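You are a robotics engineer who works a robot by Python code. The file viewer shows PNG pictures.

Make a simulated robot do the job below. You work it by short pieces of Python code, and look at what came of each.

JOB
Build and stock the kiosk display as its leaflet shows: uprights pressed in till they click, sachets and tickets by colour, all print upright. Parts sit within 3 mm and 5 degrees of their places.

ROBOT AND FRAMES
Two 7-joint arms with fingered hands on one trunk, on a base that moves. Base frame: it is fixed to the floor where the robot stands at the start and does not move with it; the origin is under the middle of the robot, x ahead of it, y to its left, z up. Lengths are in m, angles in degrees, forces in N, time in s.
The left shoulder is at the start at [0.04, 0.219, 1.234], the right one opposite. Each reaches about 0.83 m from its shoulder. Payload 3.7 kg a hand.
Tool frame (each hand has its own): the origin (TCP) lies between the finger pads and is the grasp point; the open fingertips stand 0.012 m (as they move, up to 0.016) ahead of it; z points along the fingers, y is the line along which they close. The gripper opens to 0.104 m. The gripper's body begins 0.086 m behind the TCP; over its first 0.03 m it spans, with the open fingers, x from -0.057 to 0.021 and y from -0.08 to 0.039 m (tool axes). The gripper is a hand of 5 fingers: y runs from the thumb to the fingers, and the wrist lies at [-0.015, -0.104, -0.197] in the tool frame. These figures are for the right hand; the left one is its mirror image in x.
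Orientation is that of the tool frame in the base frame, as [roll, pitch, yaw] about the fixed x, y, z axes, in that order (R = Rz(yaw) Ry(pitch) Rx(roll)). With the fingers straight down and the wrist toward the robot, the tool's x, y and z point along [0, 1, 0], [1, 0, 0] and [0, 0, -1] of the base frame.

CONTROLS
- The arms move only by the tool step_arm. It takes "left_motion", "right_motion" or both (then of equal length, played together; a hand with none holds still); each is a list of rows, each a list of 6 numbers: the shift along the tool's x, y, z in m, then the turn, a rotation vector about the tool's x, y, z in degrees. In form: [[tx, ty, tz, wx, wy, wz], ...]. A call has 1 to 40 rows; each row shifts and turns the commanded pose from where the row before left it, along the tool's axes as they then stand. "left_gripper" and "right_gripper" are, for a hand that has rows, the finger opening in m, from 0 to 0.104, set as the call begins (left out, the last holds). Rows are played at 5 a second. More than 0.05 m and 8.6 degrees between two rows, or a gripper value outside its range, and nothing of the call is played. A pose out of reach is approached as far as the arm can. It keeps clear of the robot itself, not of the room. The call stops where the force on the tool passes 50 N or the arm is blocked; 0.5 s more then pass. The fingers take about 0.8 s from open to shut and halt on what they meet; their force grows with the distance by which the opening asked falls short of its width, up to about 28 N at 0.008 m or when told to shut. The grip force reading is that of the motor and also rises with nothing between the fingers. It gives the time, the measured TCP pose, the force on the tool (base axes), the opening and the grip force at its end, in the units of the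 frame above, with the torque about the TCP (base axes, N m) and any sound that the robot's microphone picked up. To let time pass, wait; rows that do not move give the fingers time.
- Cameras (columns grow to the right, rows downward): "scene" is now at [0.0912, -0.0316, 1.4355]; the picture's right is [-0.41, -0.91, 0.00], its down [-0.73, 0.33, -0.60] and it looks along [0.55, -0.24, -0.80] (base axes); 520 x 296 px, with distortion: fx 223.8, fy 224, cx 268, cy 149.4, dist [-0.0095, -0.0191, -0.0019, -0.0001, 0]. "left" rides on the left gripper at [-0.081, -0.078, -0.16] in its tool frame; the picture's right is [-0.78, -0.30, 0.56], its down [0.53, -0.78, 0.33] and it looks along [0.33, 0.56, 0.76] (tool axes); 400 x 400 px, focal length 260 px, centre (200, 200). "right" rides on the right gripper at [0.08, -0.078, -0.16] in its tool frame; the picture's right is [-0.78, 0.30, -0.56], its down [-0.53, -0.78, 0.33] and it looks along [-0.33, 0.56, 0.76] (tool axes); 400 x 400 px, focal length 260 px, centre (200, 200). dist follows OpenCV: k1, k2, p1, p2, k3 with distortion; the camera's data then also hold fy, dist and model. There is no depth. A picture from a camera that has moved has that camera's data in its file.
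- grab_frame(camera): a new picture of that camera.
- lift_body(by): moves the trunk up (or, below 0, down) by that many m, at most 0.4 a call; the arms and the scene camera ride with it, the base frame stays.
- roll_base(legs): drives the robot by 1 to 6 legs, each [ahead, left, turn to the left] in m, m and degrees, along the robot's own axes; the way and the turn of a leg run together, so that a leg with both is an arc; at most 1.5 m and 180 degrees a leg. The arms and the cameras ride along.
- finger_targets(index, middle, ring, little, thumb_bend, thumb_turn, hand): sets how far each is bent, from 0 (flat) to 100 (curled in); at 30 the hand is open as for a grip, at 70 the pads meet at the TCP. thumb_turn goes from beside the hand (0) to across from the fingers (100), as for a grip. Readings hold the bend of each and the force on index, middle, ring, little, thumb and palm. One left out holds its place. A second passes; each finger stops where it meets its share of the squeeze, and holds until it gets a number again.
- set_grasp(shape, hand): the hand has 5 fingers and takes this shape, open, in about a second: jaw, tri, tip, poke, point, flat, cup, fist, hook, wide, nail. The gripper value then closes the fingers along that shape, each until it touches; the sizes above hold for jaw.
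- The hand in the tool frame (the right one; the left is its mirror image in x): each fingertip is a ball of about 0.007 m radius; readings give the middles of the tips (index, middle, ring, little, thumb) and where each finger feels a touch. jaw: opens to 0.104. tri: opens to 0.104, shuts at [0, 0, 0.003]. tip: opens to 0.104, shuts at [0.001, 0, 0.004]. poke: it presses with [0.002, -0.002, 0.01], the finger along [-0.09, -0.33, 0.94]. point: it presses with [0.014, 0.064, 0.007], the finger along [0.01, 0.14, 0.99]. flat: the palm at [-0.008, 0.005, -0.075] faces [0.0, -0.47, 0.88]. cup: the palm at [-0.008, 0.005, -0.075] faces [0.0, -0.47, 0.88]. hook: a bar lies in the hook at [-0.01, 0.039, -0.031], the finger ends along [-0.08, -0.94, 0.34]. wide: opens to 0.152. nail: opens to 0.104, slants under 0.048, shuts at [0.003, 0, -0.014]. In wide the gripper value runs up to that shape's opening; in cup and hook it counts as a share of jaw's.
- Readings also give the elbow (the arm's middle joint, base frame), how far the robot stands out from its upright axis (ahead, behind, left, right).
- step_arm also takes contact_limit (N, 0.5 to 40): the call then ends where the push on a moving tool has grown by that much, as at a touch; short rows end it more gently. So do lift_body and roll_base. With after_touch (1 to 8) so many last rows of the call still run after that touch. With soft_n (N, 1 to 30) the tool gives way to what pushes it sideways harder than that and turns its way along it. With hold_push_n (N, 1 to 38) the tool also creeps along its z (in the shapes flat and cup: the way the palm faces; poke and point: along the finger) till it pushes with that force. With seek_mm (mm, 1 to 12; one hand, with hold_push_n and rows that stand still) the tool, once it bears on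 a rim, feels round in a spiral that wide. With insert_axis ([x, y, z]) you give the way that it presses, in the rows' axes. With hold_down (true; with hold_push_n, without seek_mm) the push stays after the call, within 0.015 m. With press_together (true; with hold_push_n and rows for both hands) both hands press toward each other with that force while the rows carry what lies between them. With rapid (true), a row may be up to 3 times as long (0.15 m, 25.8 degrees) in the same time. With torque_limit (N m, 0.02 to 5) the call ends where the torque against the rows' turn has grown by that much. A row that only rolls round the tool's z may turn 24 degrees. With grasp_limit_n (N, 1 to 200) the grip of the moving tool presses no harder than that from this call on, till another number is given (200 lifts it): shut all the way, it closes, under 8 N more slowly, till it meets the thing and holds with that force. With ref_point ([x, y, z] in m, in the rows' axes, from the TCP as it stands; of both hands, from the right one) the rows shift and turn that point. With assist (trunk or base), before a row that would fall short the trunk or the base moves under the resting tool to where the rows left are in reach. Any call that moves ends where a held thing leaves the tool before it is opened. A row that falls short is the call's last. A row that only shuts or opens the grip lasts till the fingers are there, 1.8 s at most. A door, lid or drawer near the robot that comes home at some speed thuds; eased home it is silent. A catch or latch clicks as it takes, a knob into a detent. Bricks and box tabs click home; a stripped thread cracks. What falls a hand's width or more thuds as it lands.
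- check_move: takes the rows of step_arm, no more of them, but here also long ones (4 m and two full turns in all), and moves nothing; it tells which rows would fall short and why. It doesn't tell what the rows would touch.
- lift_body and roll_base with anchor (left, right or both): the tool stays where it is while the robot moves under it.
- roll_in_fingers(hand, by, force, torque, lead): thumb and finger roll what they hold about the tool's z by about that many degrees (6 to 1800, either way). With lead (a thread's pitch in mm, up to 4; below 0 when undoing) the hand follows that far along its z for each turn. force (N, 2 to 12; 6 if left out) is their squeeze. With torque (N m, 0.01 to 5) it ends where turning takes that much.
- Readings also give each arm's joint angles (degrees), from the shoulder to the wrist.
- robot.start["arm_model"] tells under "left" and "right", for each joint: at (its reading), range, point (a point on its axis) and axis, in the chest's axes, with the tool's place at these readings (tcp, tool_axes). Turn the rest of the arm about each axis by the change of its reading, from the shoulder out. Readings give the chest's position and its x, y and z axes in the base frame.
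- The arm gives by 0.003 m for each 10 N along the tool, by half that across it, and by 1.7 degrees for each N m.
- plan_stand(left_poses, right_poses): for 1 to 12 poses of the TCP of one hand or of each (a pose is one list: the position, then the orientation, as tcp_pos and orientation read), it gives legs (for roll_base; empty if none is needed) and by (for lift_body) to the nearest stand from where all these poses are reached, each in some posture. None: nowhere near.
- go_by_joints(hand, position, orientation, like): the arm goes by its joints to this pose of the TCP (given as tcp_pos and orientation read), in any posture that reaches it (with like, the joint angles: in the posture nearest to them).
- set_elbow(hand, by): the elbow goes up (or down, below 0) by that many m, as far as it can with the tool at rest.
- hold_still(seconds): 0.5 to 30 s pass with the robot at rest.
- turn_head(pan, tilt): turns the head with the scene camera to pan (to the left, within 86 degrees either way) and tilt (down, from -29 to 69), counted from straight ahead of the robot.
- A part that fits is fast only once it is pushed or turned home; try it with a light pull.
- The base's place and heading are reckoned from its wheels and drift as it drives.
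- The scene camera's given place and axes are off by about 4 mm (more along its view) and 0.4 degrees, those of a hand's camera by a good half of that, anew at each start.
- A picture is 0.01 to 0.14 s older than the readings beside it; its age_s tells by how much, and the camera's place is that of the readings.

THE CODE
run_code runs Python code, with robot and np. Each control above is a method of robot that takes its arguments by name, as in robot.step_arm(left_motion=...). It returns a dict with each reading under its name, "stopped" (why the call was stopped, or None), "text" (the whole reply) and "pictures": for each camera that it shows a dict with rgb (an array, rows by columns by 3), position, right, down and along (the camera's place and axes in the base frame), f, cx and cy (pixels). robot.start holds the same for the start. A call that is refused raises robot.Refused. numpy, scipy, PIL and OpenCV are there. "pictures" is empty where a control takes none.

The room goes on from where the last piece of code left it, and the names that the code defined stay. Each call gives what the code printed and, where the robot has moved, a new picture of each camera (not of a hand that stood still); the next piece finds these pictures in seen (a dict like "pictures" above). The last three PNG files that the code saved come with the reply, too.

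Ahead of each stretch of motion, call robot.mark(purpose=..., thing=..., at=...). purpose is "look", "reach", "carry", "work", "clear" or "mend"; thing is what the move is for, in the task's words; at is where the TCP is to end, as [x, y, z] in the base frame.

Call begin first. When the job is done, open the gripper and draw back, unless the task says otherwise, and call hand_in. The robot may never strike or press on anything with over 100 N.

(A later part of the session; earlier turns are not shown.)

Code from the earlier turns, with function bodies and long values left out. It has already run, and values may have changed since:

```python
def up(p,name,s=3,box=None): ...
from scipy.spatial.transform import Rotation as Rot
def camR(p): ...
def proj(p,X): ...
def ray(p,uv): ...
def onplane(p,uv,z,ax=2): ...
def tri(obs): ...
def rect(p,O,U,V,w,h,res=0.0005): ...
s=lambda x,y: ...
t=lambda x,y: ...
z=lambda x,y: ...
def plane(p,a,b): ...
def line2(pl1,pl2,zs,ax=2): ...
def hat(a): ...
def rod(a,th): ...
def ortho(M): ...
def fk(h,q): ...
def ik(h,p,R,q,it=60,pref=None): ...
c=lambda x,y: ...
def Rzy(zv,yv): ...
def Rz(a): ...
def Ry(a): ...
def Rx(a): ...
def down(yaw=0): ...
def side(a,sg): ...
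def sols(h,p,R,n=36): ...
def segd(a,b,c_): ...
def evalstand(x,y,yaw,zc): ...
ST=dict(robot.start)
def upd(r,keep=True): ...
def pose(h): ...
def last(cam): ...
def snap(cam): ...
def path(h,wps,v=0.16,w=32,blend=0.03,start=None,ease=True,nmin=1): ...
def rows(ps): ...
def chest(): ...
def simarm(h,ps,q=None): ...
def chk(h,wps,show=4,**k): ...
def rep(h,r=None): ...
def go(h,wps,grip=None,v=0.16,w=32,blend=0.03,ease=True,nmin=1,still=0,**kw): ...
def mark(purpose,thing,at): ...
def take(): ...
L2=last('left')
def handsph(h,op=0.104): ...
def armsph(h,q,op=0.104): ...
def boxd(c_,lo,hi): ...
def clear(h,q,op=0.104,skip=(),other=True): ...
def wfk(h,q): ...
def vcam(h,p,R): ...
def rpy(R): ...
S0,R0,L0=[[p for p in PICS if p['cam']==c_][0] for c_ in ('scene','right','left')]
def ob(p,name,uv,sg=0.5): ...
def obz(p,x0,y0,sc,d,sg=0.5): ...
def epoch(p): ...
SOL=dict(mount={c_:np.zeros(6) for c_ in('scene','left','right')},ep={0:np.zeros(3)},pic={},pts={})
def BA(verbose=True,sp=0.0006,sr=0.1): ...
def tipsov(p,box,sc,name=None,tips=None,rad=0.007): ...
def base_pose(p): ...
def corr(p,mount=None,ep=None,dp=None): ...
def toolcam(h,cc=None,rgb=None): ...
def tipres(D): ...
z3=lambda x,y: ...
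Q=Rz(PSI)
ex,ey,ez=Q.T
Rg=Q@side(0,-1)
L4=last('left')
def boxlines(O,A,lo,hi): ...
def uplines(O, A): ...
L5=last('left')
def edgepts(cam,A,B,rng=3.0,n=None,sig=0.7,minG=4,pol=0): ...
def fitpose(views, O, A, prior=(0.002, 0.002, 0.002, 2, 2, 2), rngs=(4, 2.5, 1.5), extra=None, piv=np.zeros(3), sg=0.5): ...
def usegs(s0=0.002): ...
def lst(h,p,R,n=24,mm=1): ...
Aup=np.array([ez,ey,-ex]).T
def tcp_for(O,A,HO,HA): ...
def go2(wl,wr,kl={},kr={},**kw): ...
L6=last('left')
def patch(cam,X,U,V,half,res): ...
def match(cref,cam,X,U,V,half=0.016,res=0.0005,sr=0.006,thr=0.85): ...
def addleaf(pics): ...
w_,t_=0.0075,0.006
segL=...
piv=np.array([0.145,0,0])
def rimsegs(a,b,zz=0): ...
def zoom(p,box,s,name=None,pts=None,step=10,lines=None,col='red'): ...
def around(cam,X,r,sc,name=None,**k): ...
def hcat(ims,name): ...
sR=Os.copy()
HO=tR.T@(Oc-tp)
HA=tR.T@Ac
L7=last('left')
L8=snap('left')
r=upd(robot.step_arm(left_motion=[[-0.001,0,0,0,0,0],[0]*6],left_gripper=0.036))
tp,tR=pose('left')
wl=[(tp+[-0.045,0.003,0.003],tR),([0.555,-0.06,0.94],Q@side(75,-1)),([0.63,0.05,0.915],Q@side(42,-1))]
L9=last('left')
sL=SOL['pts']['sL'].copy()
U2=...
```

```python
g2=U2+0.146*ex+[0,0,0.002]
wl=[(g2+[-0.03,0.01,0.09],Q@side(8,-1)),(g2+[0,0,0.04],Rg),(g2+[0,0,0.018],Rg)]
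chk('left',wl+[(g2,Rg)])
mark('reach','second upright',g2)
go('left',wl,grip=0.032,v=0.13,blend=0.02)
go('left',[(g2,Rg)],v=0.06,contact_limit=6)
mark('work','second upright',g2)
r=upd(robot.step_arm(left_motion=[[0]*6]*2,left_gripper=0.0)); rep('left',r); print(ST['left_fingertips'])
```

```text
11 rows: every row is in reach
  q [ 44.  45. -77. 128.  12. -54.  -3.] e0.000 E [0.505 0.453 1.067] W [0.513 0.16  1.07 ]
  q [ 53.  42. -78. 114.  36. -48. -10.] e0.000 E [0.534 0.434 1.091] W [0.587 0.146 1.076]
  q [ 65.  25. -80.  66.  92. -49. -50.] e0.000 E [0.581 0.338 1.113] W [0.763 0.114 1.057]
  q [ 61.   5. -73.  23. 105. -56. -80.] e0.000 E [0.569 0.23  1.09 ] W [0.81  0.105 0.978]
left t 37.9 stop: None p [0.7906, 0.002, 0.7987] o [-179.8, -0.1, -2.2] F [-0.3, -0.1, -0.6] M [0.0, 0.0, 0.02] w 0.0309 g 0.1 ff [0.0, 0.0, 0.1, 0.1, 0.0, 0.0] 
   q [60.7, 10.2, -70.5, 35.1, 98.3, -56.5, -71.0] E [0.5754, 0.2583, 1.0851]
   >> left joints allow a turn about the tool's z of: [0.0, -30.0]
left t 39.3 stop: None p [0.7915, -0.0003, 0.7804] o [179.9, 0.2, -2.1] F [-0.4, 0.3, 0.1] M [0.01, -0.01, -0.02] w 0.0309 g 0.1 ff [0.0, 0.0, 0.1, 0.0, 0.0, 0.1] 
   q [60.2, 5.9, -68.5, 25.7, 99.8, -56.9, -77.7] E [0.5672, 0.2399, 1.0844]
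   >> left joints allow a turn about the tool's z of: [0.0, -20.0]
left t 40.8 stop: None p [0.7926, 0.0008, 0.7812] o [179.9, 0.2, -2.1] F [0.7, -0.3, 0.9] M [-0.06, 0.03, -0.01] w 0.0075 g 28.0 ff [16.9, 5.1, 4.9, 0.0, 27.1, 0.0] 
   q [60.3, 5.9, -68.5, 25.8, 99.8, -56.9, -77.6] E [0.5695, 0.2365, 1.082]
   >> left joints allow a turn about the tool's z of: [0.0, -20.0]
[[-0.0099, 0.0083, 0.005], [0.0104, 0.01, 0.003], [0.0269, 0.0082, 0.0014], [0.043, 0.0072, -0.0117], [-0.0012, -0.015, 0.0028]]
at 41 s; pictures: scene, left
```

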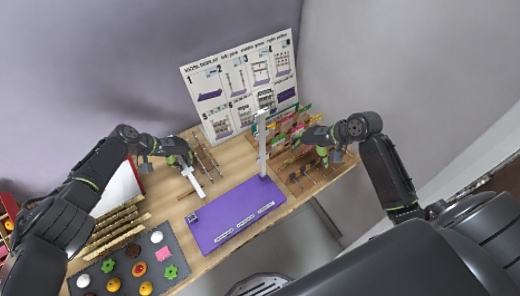

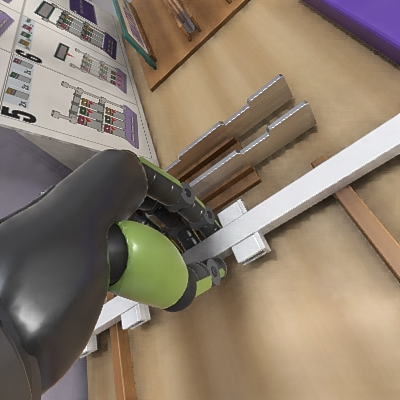

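```python
take();L10=last('left'); addleaf([L10]); BA(False,sp=0.0006,sr=0.08)
HO1,HA1=HO.copy(),HA.copy()
Ob,Ab=fitpose([(corr(L10),usegs())],U2,Q,prior=(0.002,0.004,0.0005,3,0.1,4),piv=piv,rngs=(6,3,1.5))
tp,tR=pose('left'); HO=tR.T@(Ob-tp); HA=tR.T@Ab; print(HO,HO1,'\n',HA,'\n',HA1)
pH,RH=tcp_for(sL+[0,0,0.02],Aup,HO1,HA1)
wl=[(tp+[-0.008,0.003,0.05],tR),([0.72,0.04,0.94],Q@side(35,-1)),([0.63,0.06,0.99],Q@side(75,-1)),(pH,RH)]
chk('left',wl+[(pH+[0,0,-0.046],RH)],show=6,v=0.13,w=26)
```

```text
34 left 6; rms 0.434435691697261
scene [-0.4 -1.5  2.2] [ 0.34 -0.49 -0.39] sd [2.3 2.6 1.7] [0.18 0.16 0.11]
left [0.1 0.9 1.5] [-0.26  0.04 -0.14] sd [0.5 0.4 0.6] [0.06 0.08 0.08]
right [ 0.3  1.9 -1.1] [-0.03  0.05 -0.14] sd [0.6 0.7 0.9] [0.12 0.1  0.07]
ep {0: array([0.0021, 0.0012, 0.0013])}
fit mm [0.6 3.1 0.2] deg [-0.76  0.01  1.1 ] sd [0.2 0.3 0.5] [0.82 0.1  0.13] rms 0.19 n 122
[-0.1474 -0.0012  0.0029] [-0.1438  0.0082  0.002 ] 
 [[ 0.9998 -0.0174 -0.0034]
 [-0.0174 -0.9998 -0.0116]
 [-0.0032  0.0116 -0.9999]] 
 [[ 0.9972 -0.074   0.0061]
 [-0.0742 -0.9942  0.0776]
 [ 0.0003 -0.0778 -0.997 ]]
24 rows: every row is in reach
  q [ 61.   3. -68.  20. 101. -58. -81.] e0.000 E [0.567 0.223 1.089] W [0.812 0.105 0.978]
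  q [ 62.  20. -73.  57.  93. -54. -57.] e0.000 E [0.577 0.314 1.097] W [0.783 0.113 1.041]
  q [ 63.  40. -80. 104.  51. -44. -19.] e0.000 E [0.558 0.42  1.122] W [0.649 0.142 1.102]
  q [ 49.  46. -77. 129.   4. -55.  -4.] e0.000 E [0.517 0.454 1.084] W [0.524 0.161 1.09 ]
  q [ 32.  46. -84. 135. -43. -58.  -3.] e0.000 E [0.465 0.469 1.04 ] W [0.432 0.178 1.032]
  q [ 24.  45. -89. 123. -69. -53.   8.] e0.000 E [0.435 0.471 1.02 ] W [0.41  0.188 0.947]
at 41 s; pictures: scene
```

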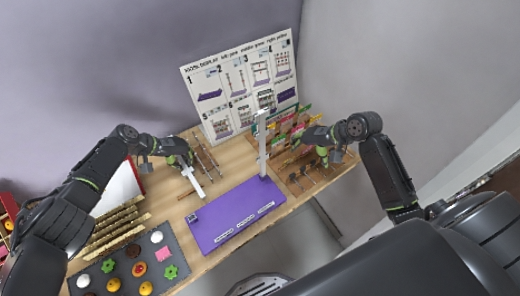

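```python
HOe=HO1.copy();HOe[0]=-0.147
pH,RH=tcp_for(sL+[0,0,0.016],Aup,HOe,HA1); wl[-1]=(pH,RH)
mark('carry','second upright',pH)
go('left',wl,v=0.13,w=26)
```

```text
left t 45.9 stop: None p [0.5898, 0.0646, 0.9674] o [-90.3, -86.0, -96.1] F [0.0, 0.2, -1.2] M [-0.04, 0.02, 0.0] w 0.0052 g 28.1 ff [17.4, 6.1, 4.4, 0.0, 28.0, 0.0] 
   q [27.4, 47.5, -89.0, 131.8, -62.0, -56.4, 0.7] E [0.4452, 0.4779, 1.0304]
   >> left joints allow a turn about the tool's z of: [80.0, -190.0]
at 46 s; pictures: scene, left
```

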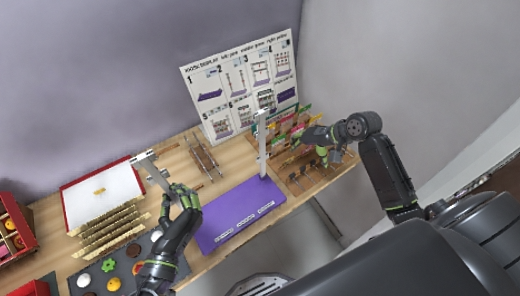

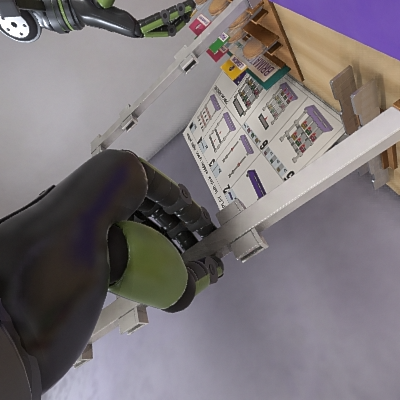

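```python
take();L11=last('left');S11=last('scene');R11=snap('right')
addleaf([L11]); BA(False,sp=0.0006,sr=0.08)
tp,tR=pose('left')
Oc,Ac=fitpose([(corr(L11),segL)],tp+tR@HOe,tR@HA1,prior=(0.002,0.003,0.001,3,0.5,3),piv=piv,rngs=(6,4,2.5,1.5))
print('foot-socket',Oc-sL,'tilt',np.degrees(Rot.from_matrix(Ac@Aup.T).as_rotvec()))
SLL=boxlines(sL,Q,(-0.0066,-0.0081,0),(0.0066,0.0081,0))
zoom(corr(L11),(60,70,400,380),4,'a.png',lines=uplines(Oc,Ac)+SLL)
hcat([around(corr(S11),Oc+[0,0,0.2],70,6,lines=uplines(Oc,Ac)+SLL),zoom(L11,(205,190,280,275),9)],'b.png')
```

```text
37 left 16; rms 0.42572372719368895
scene [-0.4 -1.5  2.2] [ 0.34 -0.49 -0.38] sd [2.3 2.6 1.7] [0.18 0.16 0.11]
left [0.1 0.9 1.5] [-0.26  0.04 -0.14] sd [0.5 0.4 0.6] [0.06 0.08 0.08]
right [ 0.3  1.9 -1.1] [-0.03  0.05 -0.14] sd [0.6 0.7 0.9] [0.12 0.1  0.07]
ep {0: array([0.0021, 0.0012, 0.0013])}
fit mm [ 1.9 -2.2 -3.4] deg [-2.43 -0.03 -1.26] sd [0.4 0.6 1.1] [0.89 0.46 0.25] rms 0.46 n 110
foot-socket [-0.0004  0.0024  0.0156] tilt [ 1.0067 -0.0129 -2.1642]
at 46 s; pictures: a.png, b.png
```

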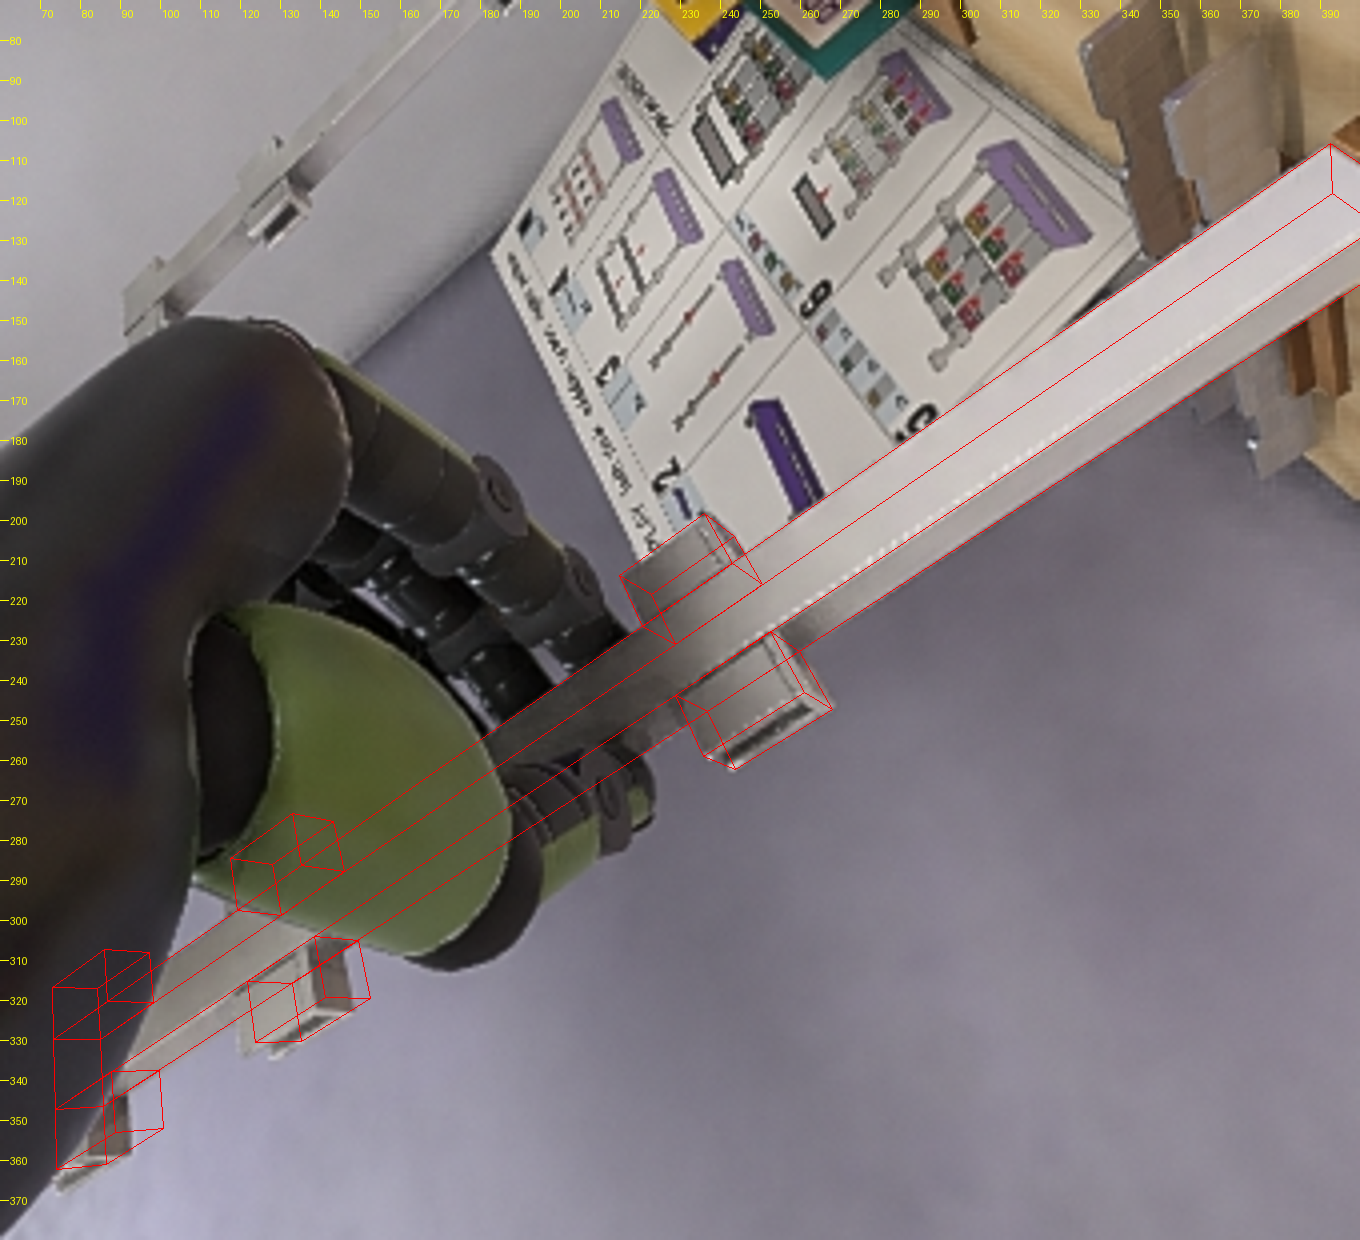

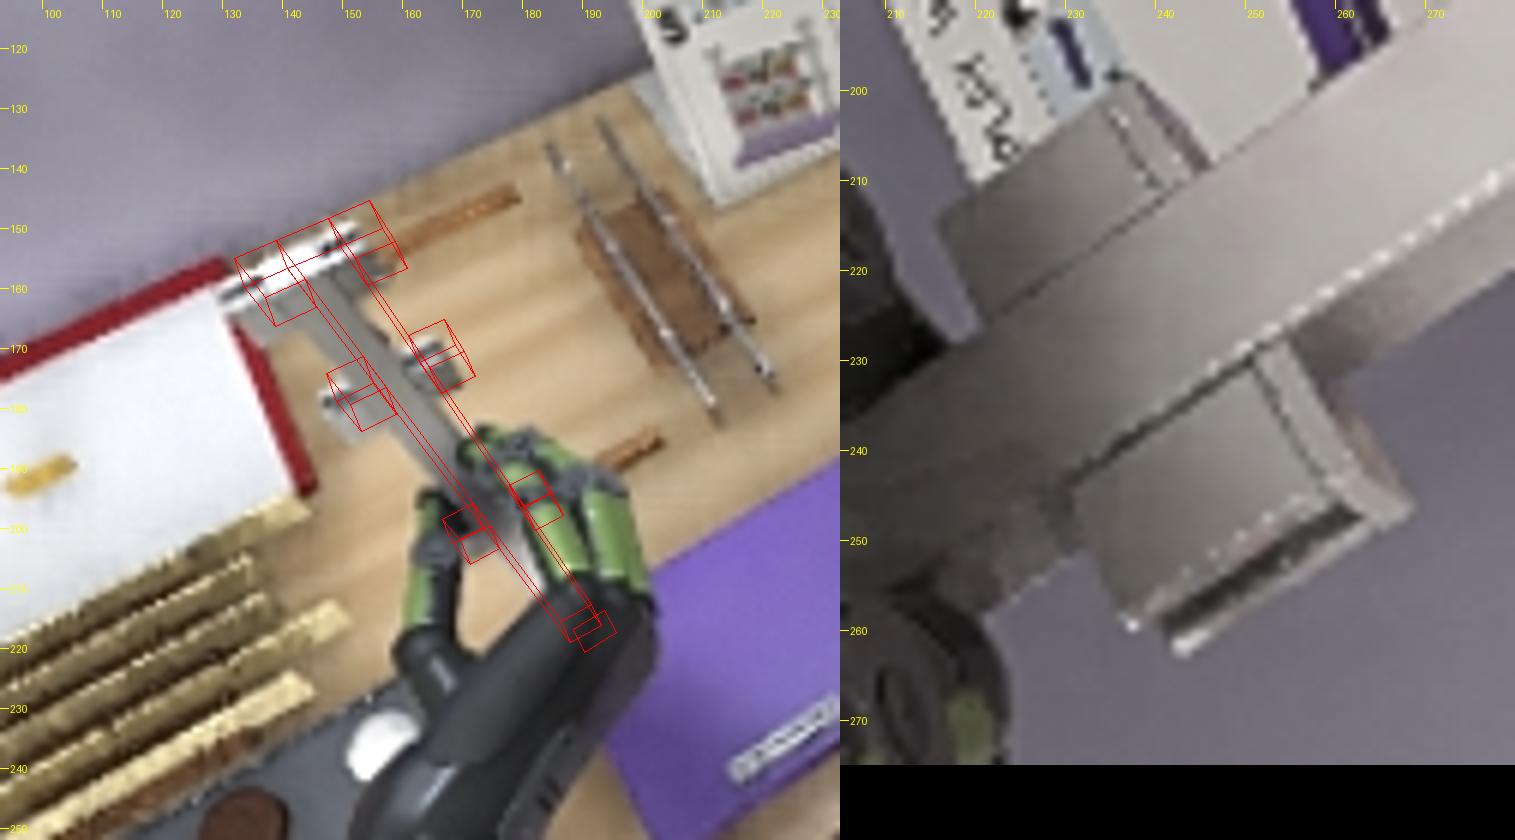

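```python
addleaf([S11]); BA(False,sp=0.0006,sr=0.08)
cL,cS=corr(L11),corr(S11)
u,v=proj(cS,Oc+[0,0,0.2]).round().astype(int); print(u-70,v-70)
PT=[(cL,(0.2165,0.0195,-0.0055),(60+358/4,70+1012/4)),(cL,(0.2365,0.0195,-0.0055),(60+274/4,70+1058/4)),(cL,(0.2365,0.0195,0.0055),(60+243/4,70+1054/4)),(cL,(0.28,0.0195,-0.0055),(60+132/4,70+1157/4)),(cL,(0.30,0.0195,-0.0055),(60+57/4,70+1192/4)),
    (cS,(0.30,0,0),(93+291/6,112+265/6)),(cS,(0.2365,0.0135,0),(93+338/6,112+398/6)),(cS,(0.2365,-0.0135,0),(93+426/6,112+354/6))]
def exf(o,a): return np.concatenate([(proj(c_,o+a@np.array(X))-uv)/0.5 for c_,X,uv in PT])
Oc,Ac=fitpose([(cL,usegs(0.01)+[((0,-0.006,t_),(0,0.003,t_))])],Oc,Ac,prior=(0.002,0.003,0.003,3,3,3),piv=piv,rngs=(3,2,1.5),extra=exf)
print(exf(Oc,Ac).round(1))
print('foot-socket',Oc-sL,'tilt',np.degrees(Rot.from_matrix(Ac@Aup.T).as_rotvec()))
zoom(corr(L11),(60,70,400,380),4,'a.png',lines=uplines(Oc,Ac)+SLL)
around(corr(S11),Oc+[0,0,0.2],60,8,'b.png',lines=uplines(Oc,Ac)+SLL)
```

```text
35 scene 22; rms 0.41643100195101695
scene [-0.2 -1.8  2.2] [ 0.35 -0.49 -0.36] sd [2.2 2.4 1.6] [0.17 0.15 0.1 ]
left [0.1 0.9 1.5] [-0.26  0.04 -0.14] sd [0.5 0.4 0.6] [0.06 0.08 0.08]
right [ 0.3  1.9 -1.1] [-0.03  0.04 -0.14] sd [0.6 0.7 0.9] [0.12 0.1  0.07]
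ep {0: array([0.0021, 0.0012, 0.0012])}
93 112
fit mm [ 0.5  0.1 -0.1] deg [-0.17 -3.43  1.83] sd [0.4 0.4 0.7] [0.83 0.37 0.19] rms 0.88 n 106
[-1.9 -0.2  3.4  0.3 -2.   2.3  0.  -1.8  5.7  1.   2.3  2.6  1.9 -1.1 -0.   0.3]
foot-socket [ 0.0079 -0.0028  0.0163] tilt [-1.0195 -3.3269 -2.3597]
at 46 s; pictures: a.png, b.png
```

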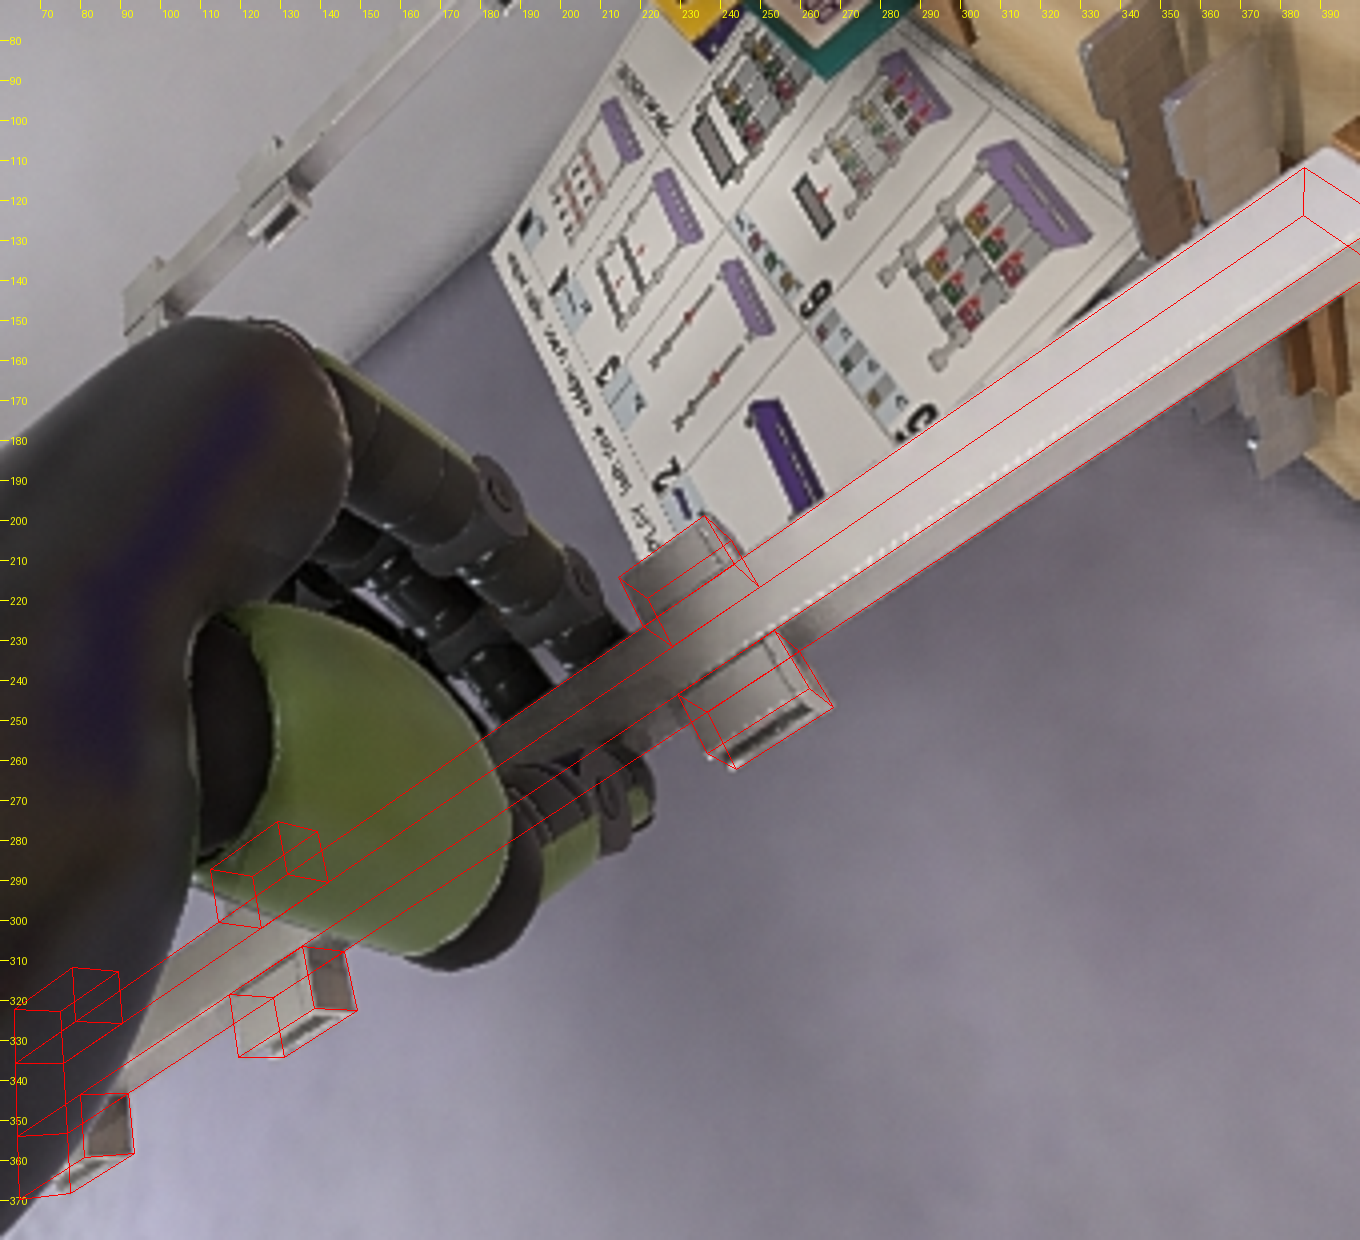

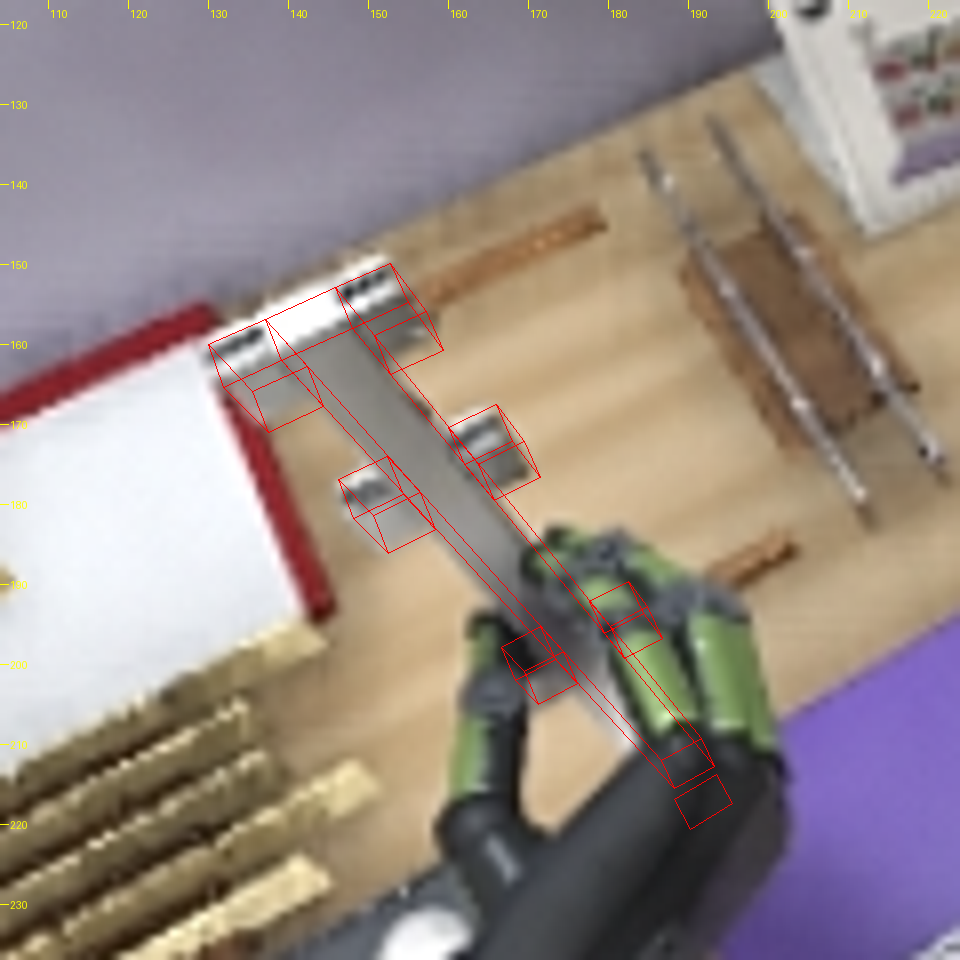

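```python
hcat([zoom(L11,(65,305,160,375),8),zoom(L6,(65,305,160,375),8)],'a.png')
hcat([zoom(L11,(360,90,400,145),12),zoom(L6,(360,90,400,145),12)],'b.png')
hcat([zoom(S11,(120,140,200,225),12)],'c.png')
```

```text
at 46 s; pictures: a.png, b.png, c.png
```

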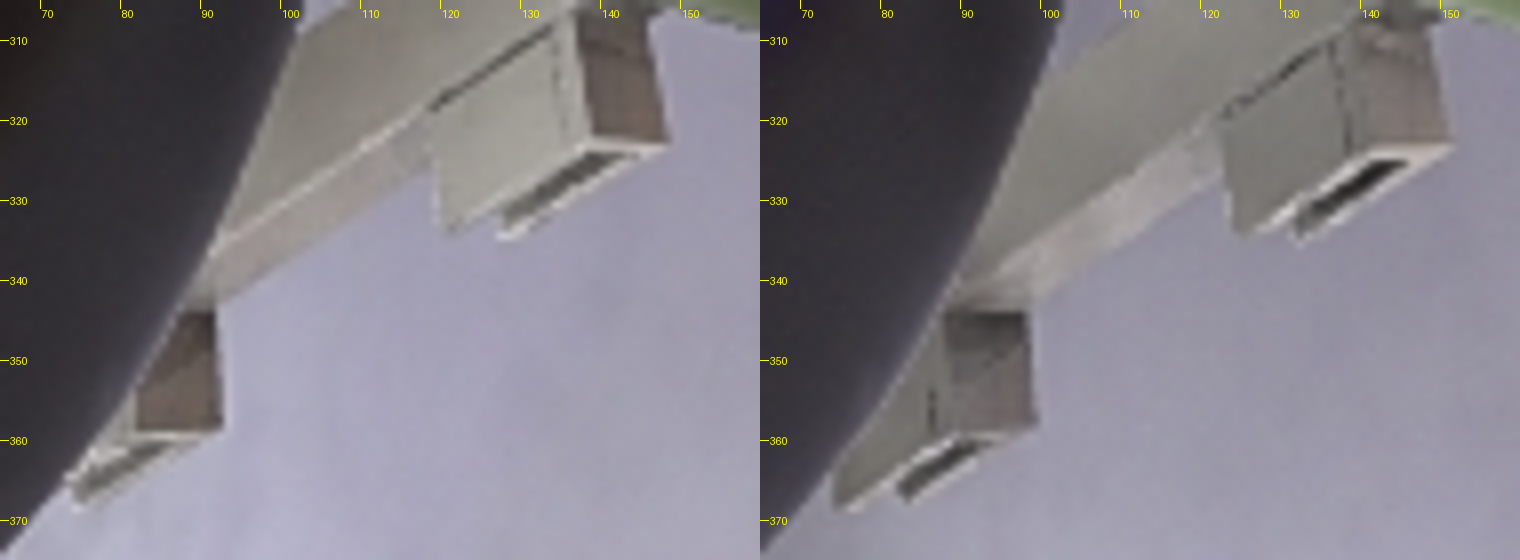

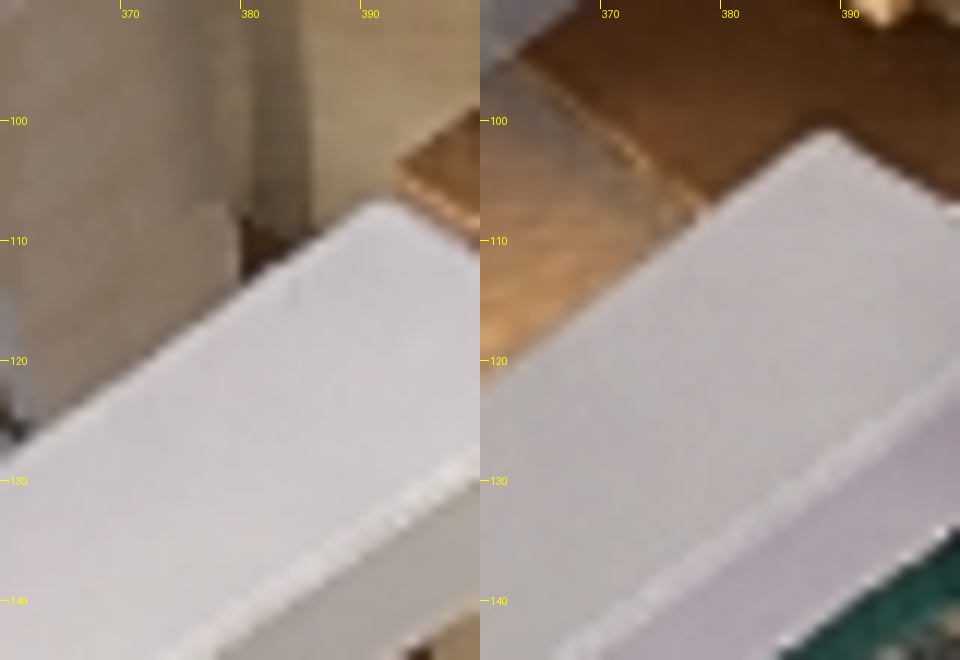

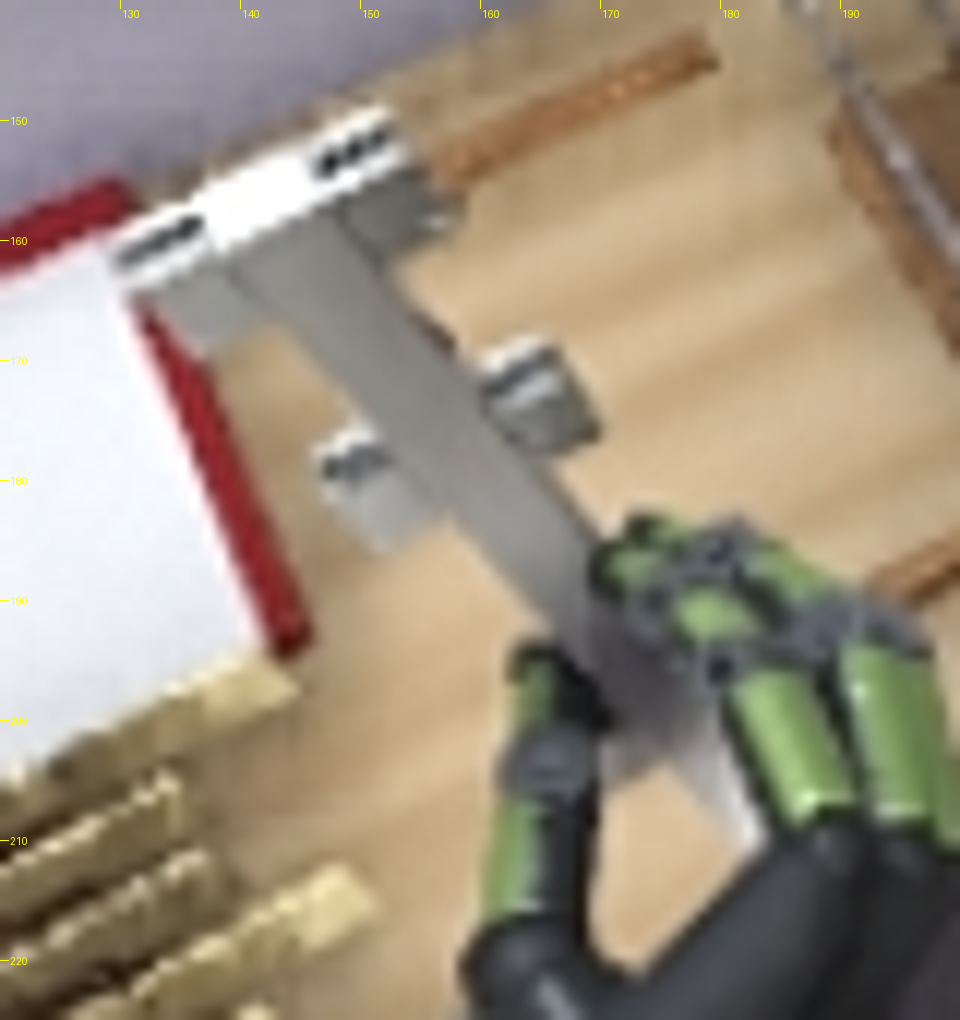

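```python
MP={'foot':(0,-w_,t_),'cRb':(0.1062,-0.0195,0.0053),'cRt':(0.126,-0.0195,0.0053),'dbf':(0.2165,0.0195,0.0053),'dbb':(0.2165,0.0195,-0.0053),'dtb':(0.2365,0.0195,-0.0053),'dtf':(0.2365,0.0195,0.0053),'ebf':(0.28,0.0195,0.0053),'ebb':(0.28,0.0195,-0.0053),'etb':(0.30,0.0195,-0.0053),'top':(0.30,0,0),'dL':(0.2365,0.0135,0),'dR':(0.2365,-0.0135,0)}
o6={'foot':(388.9,100.3),'cRb':(233.8,198.6),'cRt':(214,214.3),'dbf':(141.5,323),'dbb':(151.5,323),'dtb':(132.5,335.3),'dtf':(124.5,334.8),'ebf':(89,359),'ebb':(99.7,358.7),'etb':(82.7,368.3)}
o11={'foot':(391.6,106.2),'cRb':(235.7,198.6),'cRt':(215.8,213.5),'dbf':(138.3,322.8),'dbb':(148.8,323),'dtb':(128.5,335.2),'dtf':(120.3,334.8),'ebf':(82,359),'ebb':(93,358.7),'etb':(74.6,368.6)}
s11={'top':(120+256/12,140+198/12),'dL':(120+356/12,140+460/12),'dR':(120+520/12,140+376/12)}
def ptfit(obs,O,A,views=[],**k):
    ef=lambda o,a: np.concatenate([(proj(c_,o+a@np.array(MP[n]))-uv)/0.4 for c_,d in obs for n,uv in d.items()])
    o,a=fitpose(views,O,A,extra=ef,piv=piv,prior=(0.005,0.005,0.005,5,5,5),**k); print((ef(o,a)*0.4).round(1)); return o,a
p6,R6_=L6['tcp']
o_,a_=ptfit([(corr(L6),o6)],p6+R6_@HO1,R6_@HA1,[(corr(L6),usegs(0.01)[:3])],rngs=(2,1.5)); print('first: in hand',R6_.T@(o_-p6),np.degrees(Rot.from_matrix(HA1.T@R6_.T@a_).as_rotvec()))
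Oc,Ac=ptfit([(cL,o11),(cS,s11)],Oc,Ac,[(cL,usegs(0.01)[:3])],rngs=(3,2,1.5))
print('foot-socket',Oc-sL,'tilt',np.degrees(Rot.from_matrix(Ac@Aup.T).as_rotvec()),'in hand',tR.T@(Oc+Ac@piv-tp))
around(corr(S11),Oc+[0,0,0.2],60,8,'b.png',lines=uplines(Oc,Ac)+SLL)
```

```text
fit mm [-1.3  0.1 -0.9] deg [-0.09  0.37  0.29] sd [0.3 0.2 0.3] [0.87 0.19 0.11] rms 0.99 n 98
[-0.4 -0.   1.4 -0.4  0.4 -0.1 -0.5  0.1 -0.3  0.7  1.5 -0.  -1.1  0.3 -0.4 -0.   0.  -0.4  2.5 -0.3]
first: in hand [-0.145   0.0089  0.002 ] [-0.0902  0.3697  0.293 ]
fit mm [-1.1  1.5  2.8] deg [ 0.65  1.1  -0.48] sd [0.3 0.1 0.3] [0.81 0.2  0.1 ] rms 1.05 n 122
[-0.   0.6  1.1 -0.2 -0.6  0.5  0.   0.2 -0.6  0.5  1.5 -0.1 -0.7  0.3  0.1  0.3  0.3 -0.3  3.1 -0.2  1.4  1.3  0.6  0.4  0.7  0.6]
foot-socket [0.0026 0.0003 0.0149] tilt [-0.4968 -2.256  -1.7004] in hand [-0.0013 -0.0022  0.0029]
at 46 s; pictures: b.png
```

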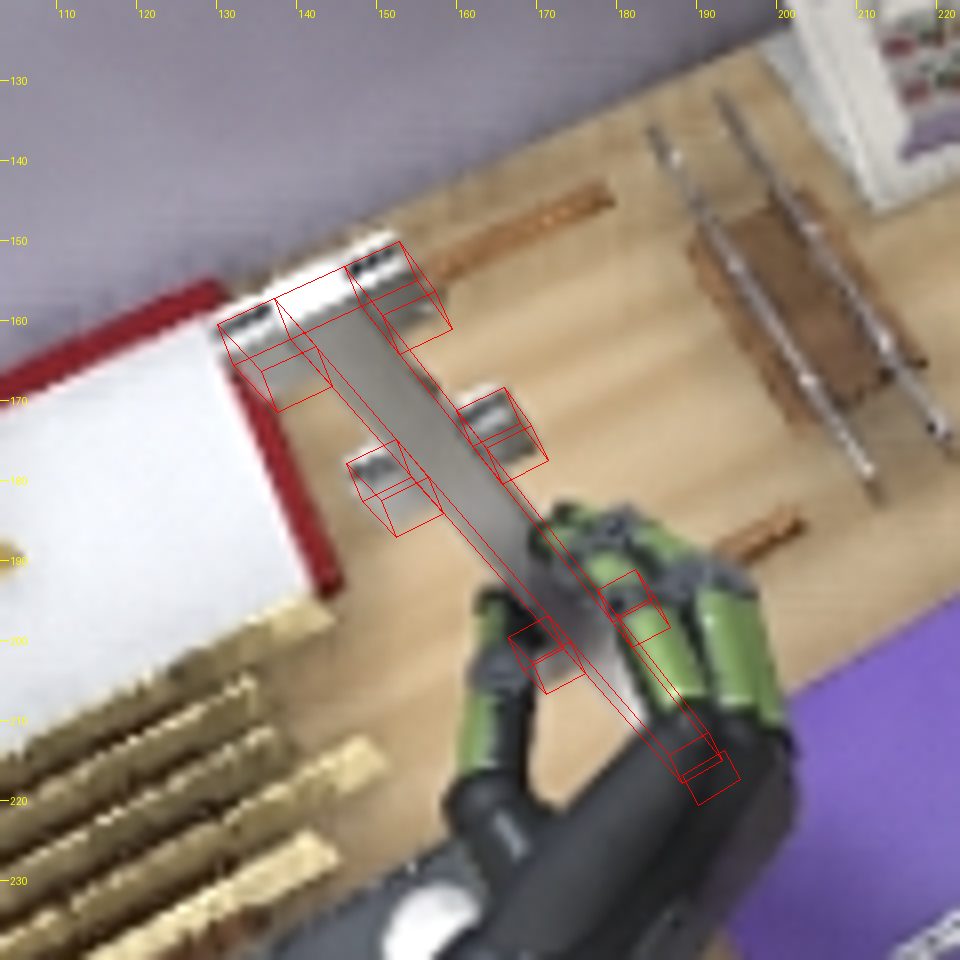

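```python
tp,tR=pose('left'); HO=tR.T@(Oc-tp); HA=tR.T@Ac
pH,RH=tcp_for(sL+[0,0,0.003],Aup,HO,HA)
mark('carry','second upright',pH)
go('left',[(pH+[0,0,0.005],RH),(pH,RH)],v=0.03,w=8,blend=0.003)
L12=snap('left'); tp,tR=pose('left'); print(tp-pH)
hcat([zoom(L12,(360,75,400,135),12),zoom(L7,(360,75,400,135),12),zoom(corr(L12),(360,75,400,135),12,lines=SLL+uplines(tp+tR@HO,tR@HA)[:12])],'a.png')
```

```text
left t 47.5 stop: None p [0.5946, 0.0624, 0.9559] o [-116.9, -85.4, -68.3] F [-0.4, -0.1, -0.9] M [0.0, 0.01, -0.02] w 0.0052 g 28.0 ff [17.2, 5.1, 5.2, 0.1, 27.5, 0.0] 
   q [26.9, 46.3, -88.5, 130.6, -60.0, -57.1, 0.7] E [0.4449, 0.4708, 1.0274]
   >> left joints allow a turn about the tool's z of: [80.0, -190.0]
[ 0.0016 -0.0005  0.0002]
at 48 s; pictures: scene, left, a.png
```

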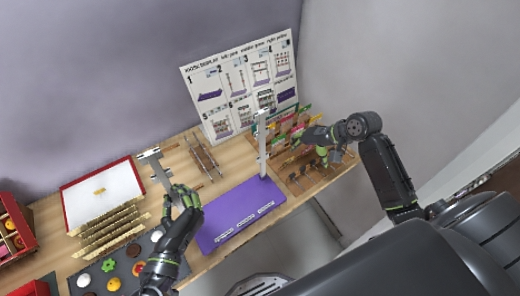

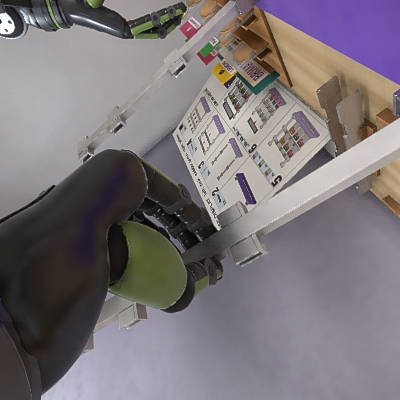

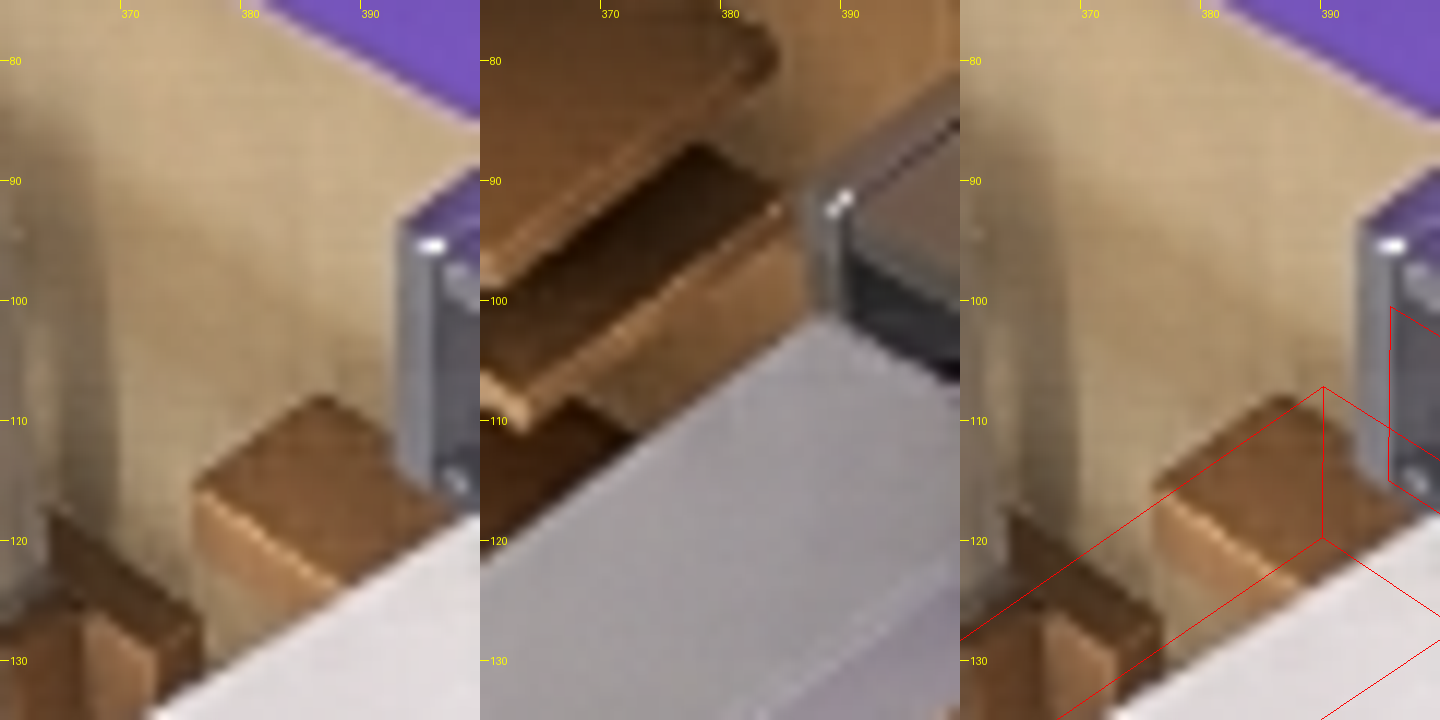

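```python
take();L12b=last('left');S12=last('scene'); print(ST['left_fingertips'],ST['left_bend'])
print(np.abs(L12b['rgb'].astype(float)-L12['rgb']).max())
zoom(corr(L12b),(60,70,400,380),4,'a.png',lines=uplines(tp+tR@HO,tR@HA)+SLL)
hcat([zoom(L12b,(65,305,160,375),8),zoom(L12b,(205,190,280,275),9)],'b.png')
hcat([zoom(S12,(120,140,200,225),12)],'c.png')
```

```text
[[-0.0073, 0.009, 0.0037], [0.0105, 0.0096, 0.0045], [0.0272, 0.01, -0.0001], [0.0431, 0.0054, -0.012], [0.0017, -0.0145, 0.0032]] [68.0, 68.0, 68.0, 71.0, 63.0, 100.0]
21.0
at 48 s; pictures: a.png, b.png, c.png
```

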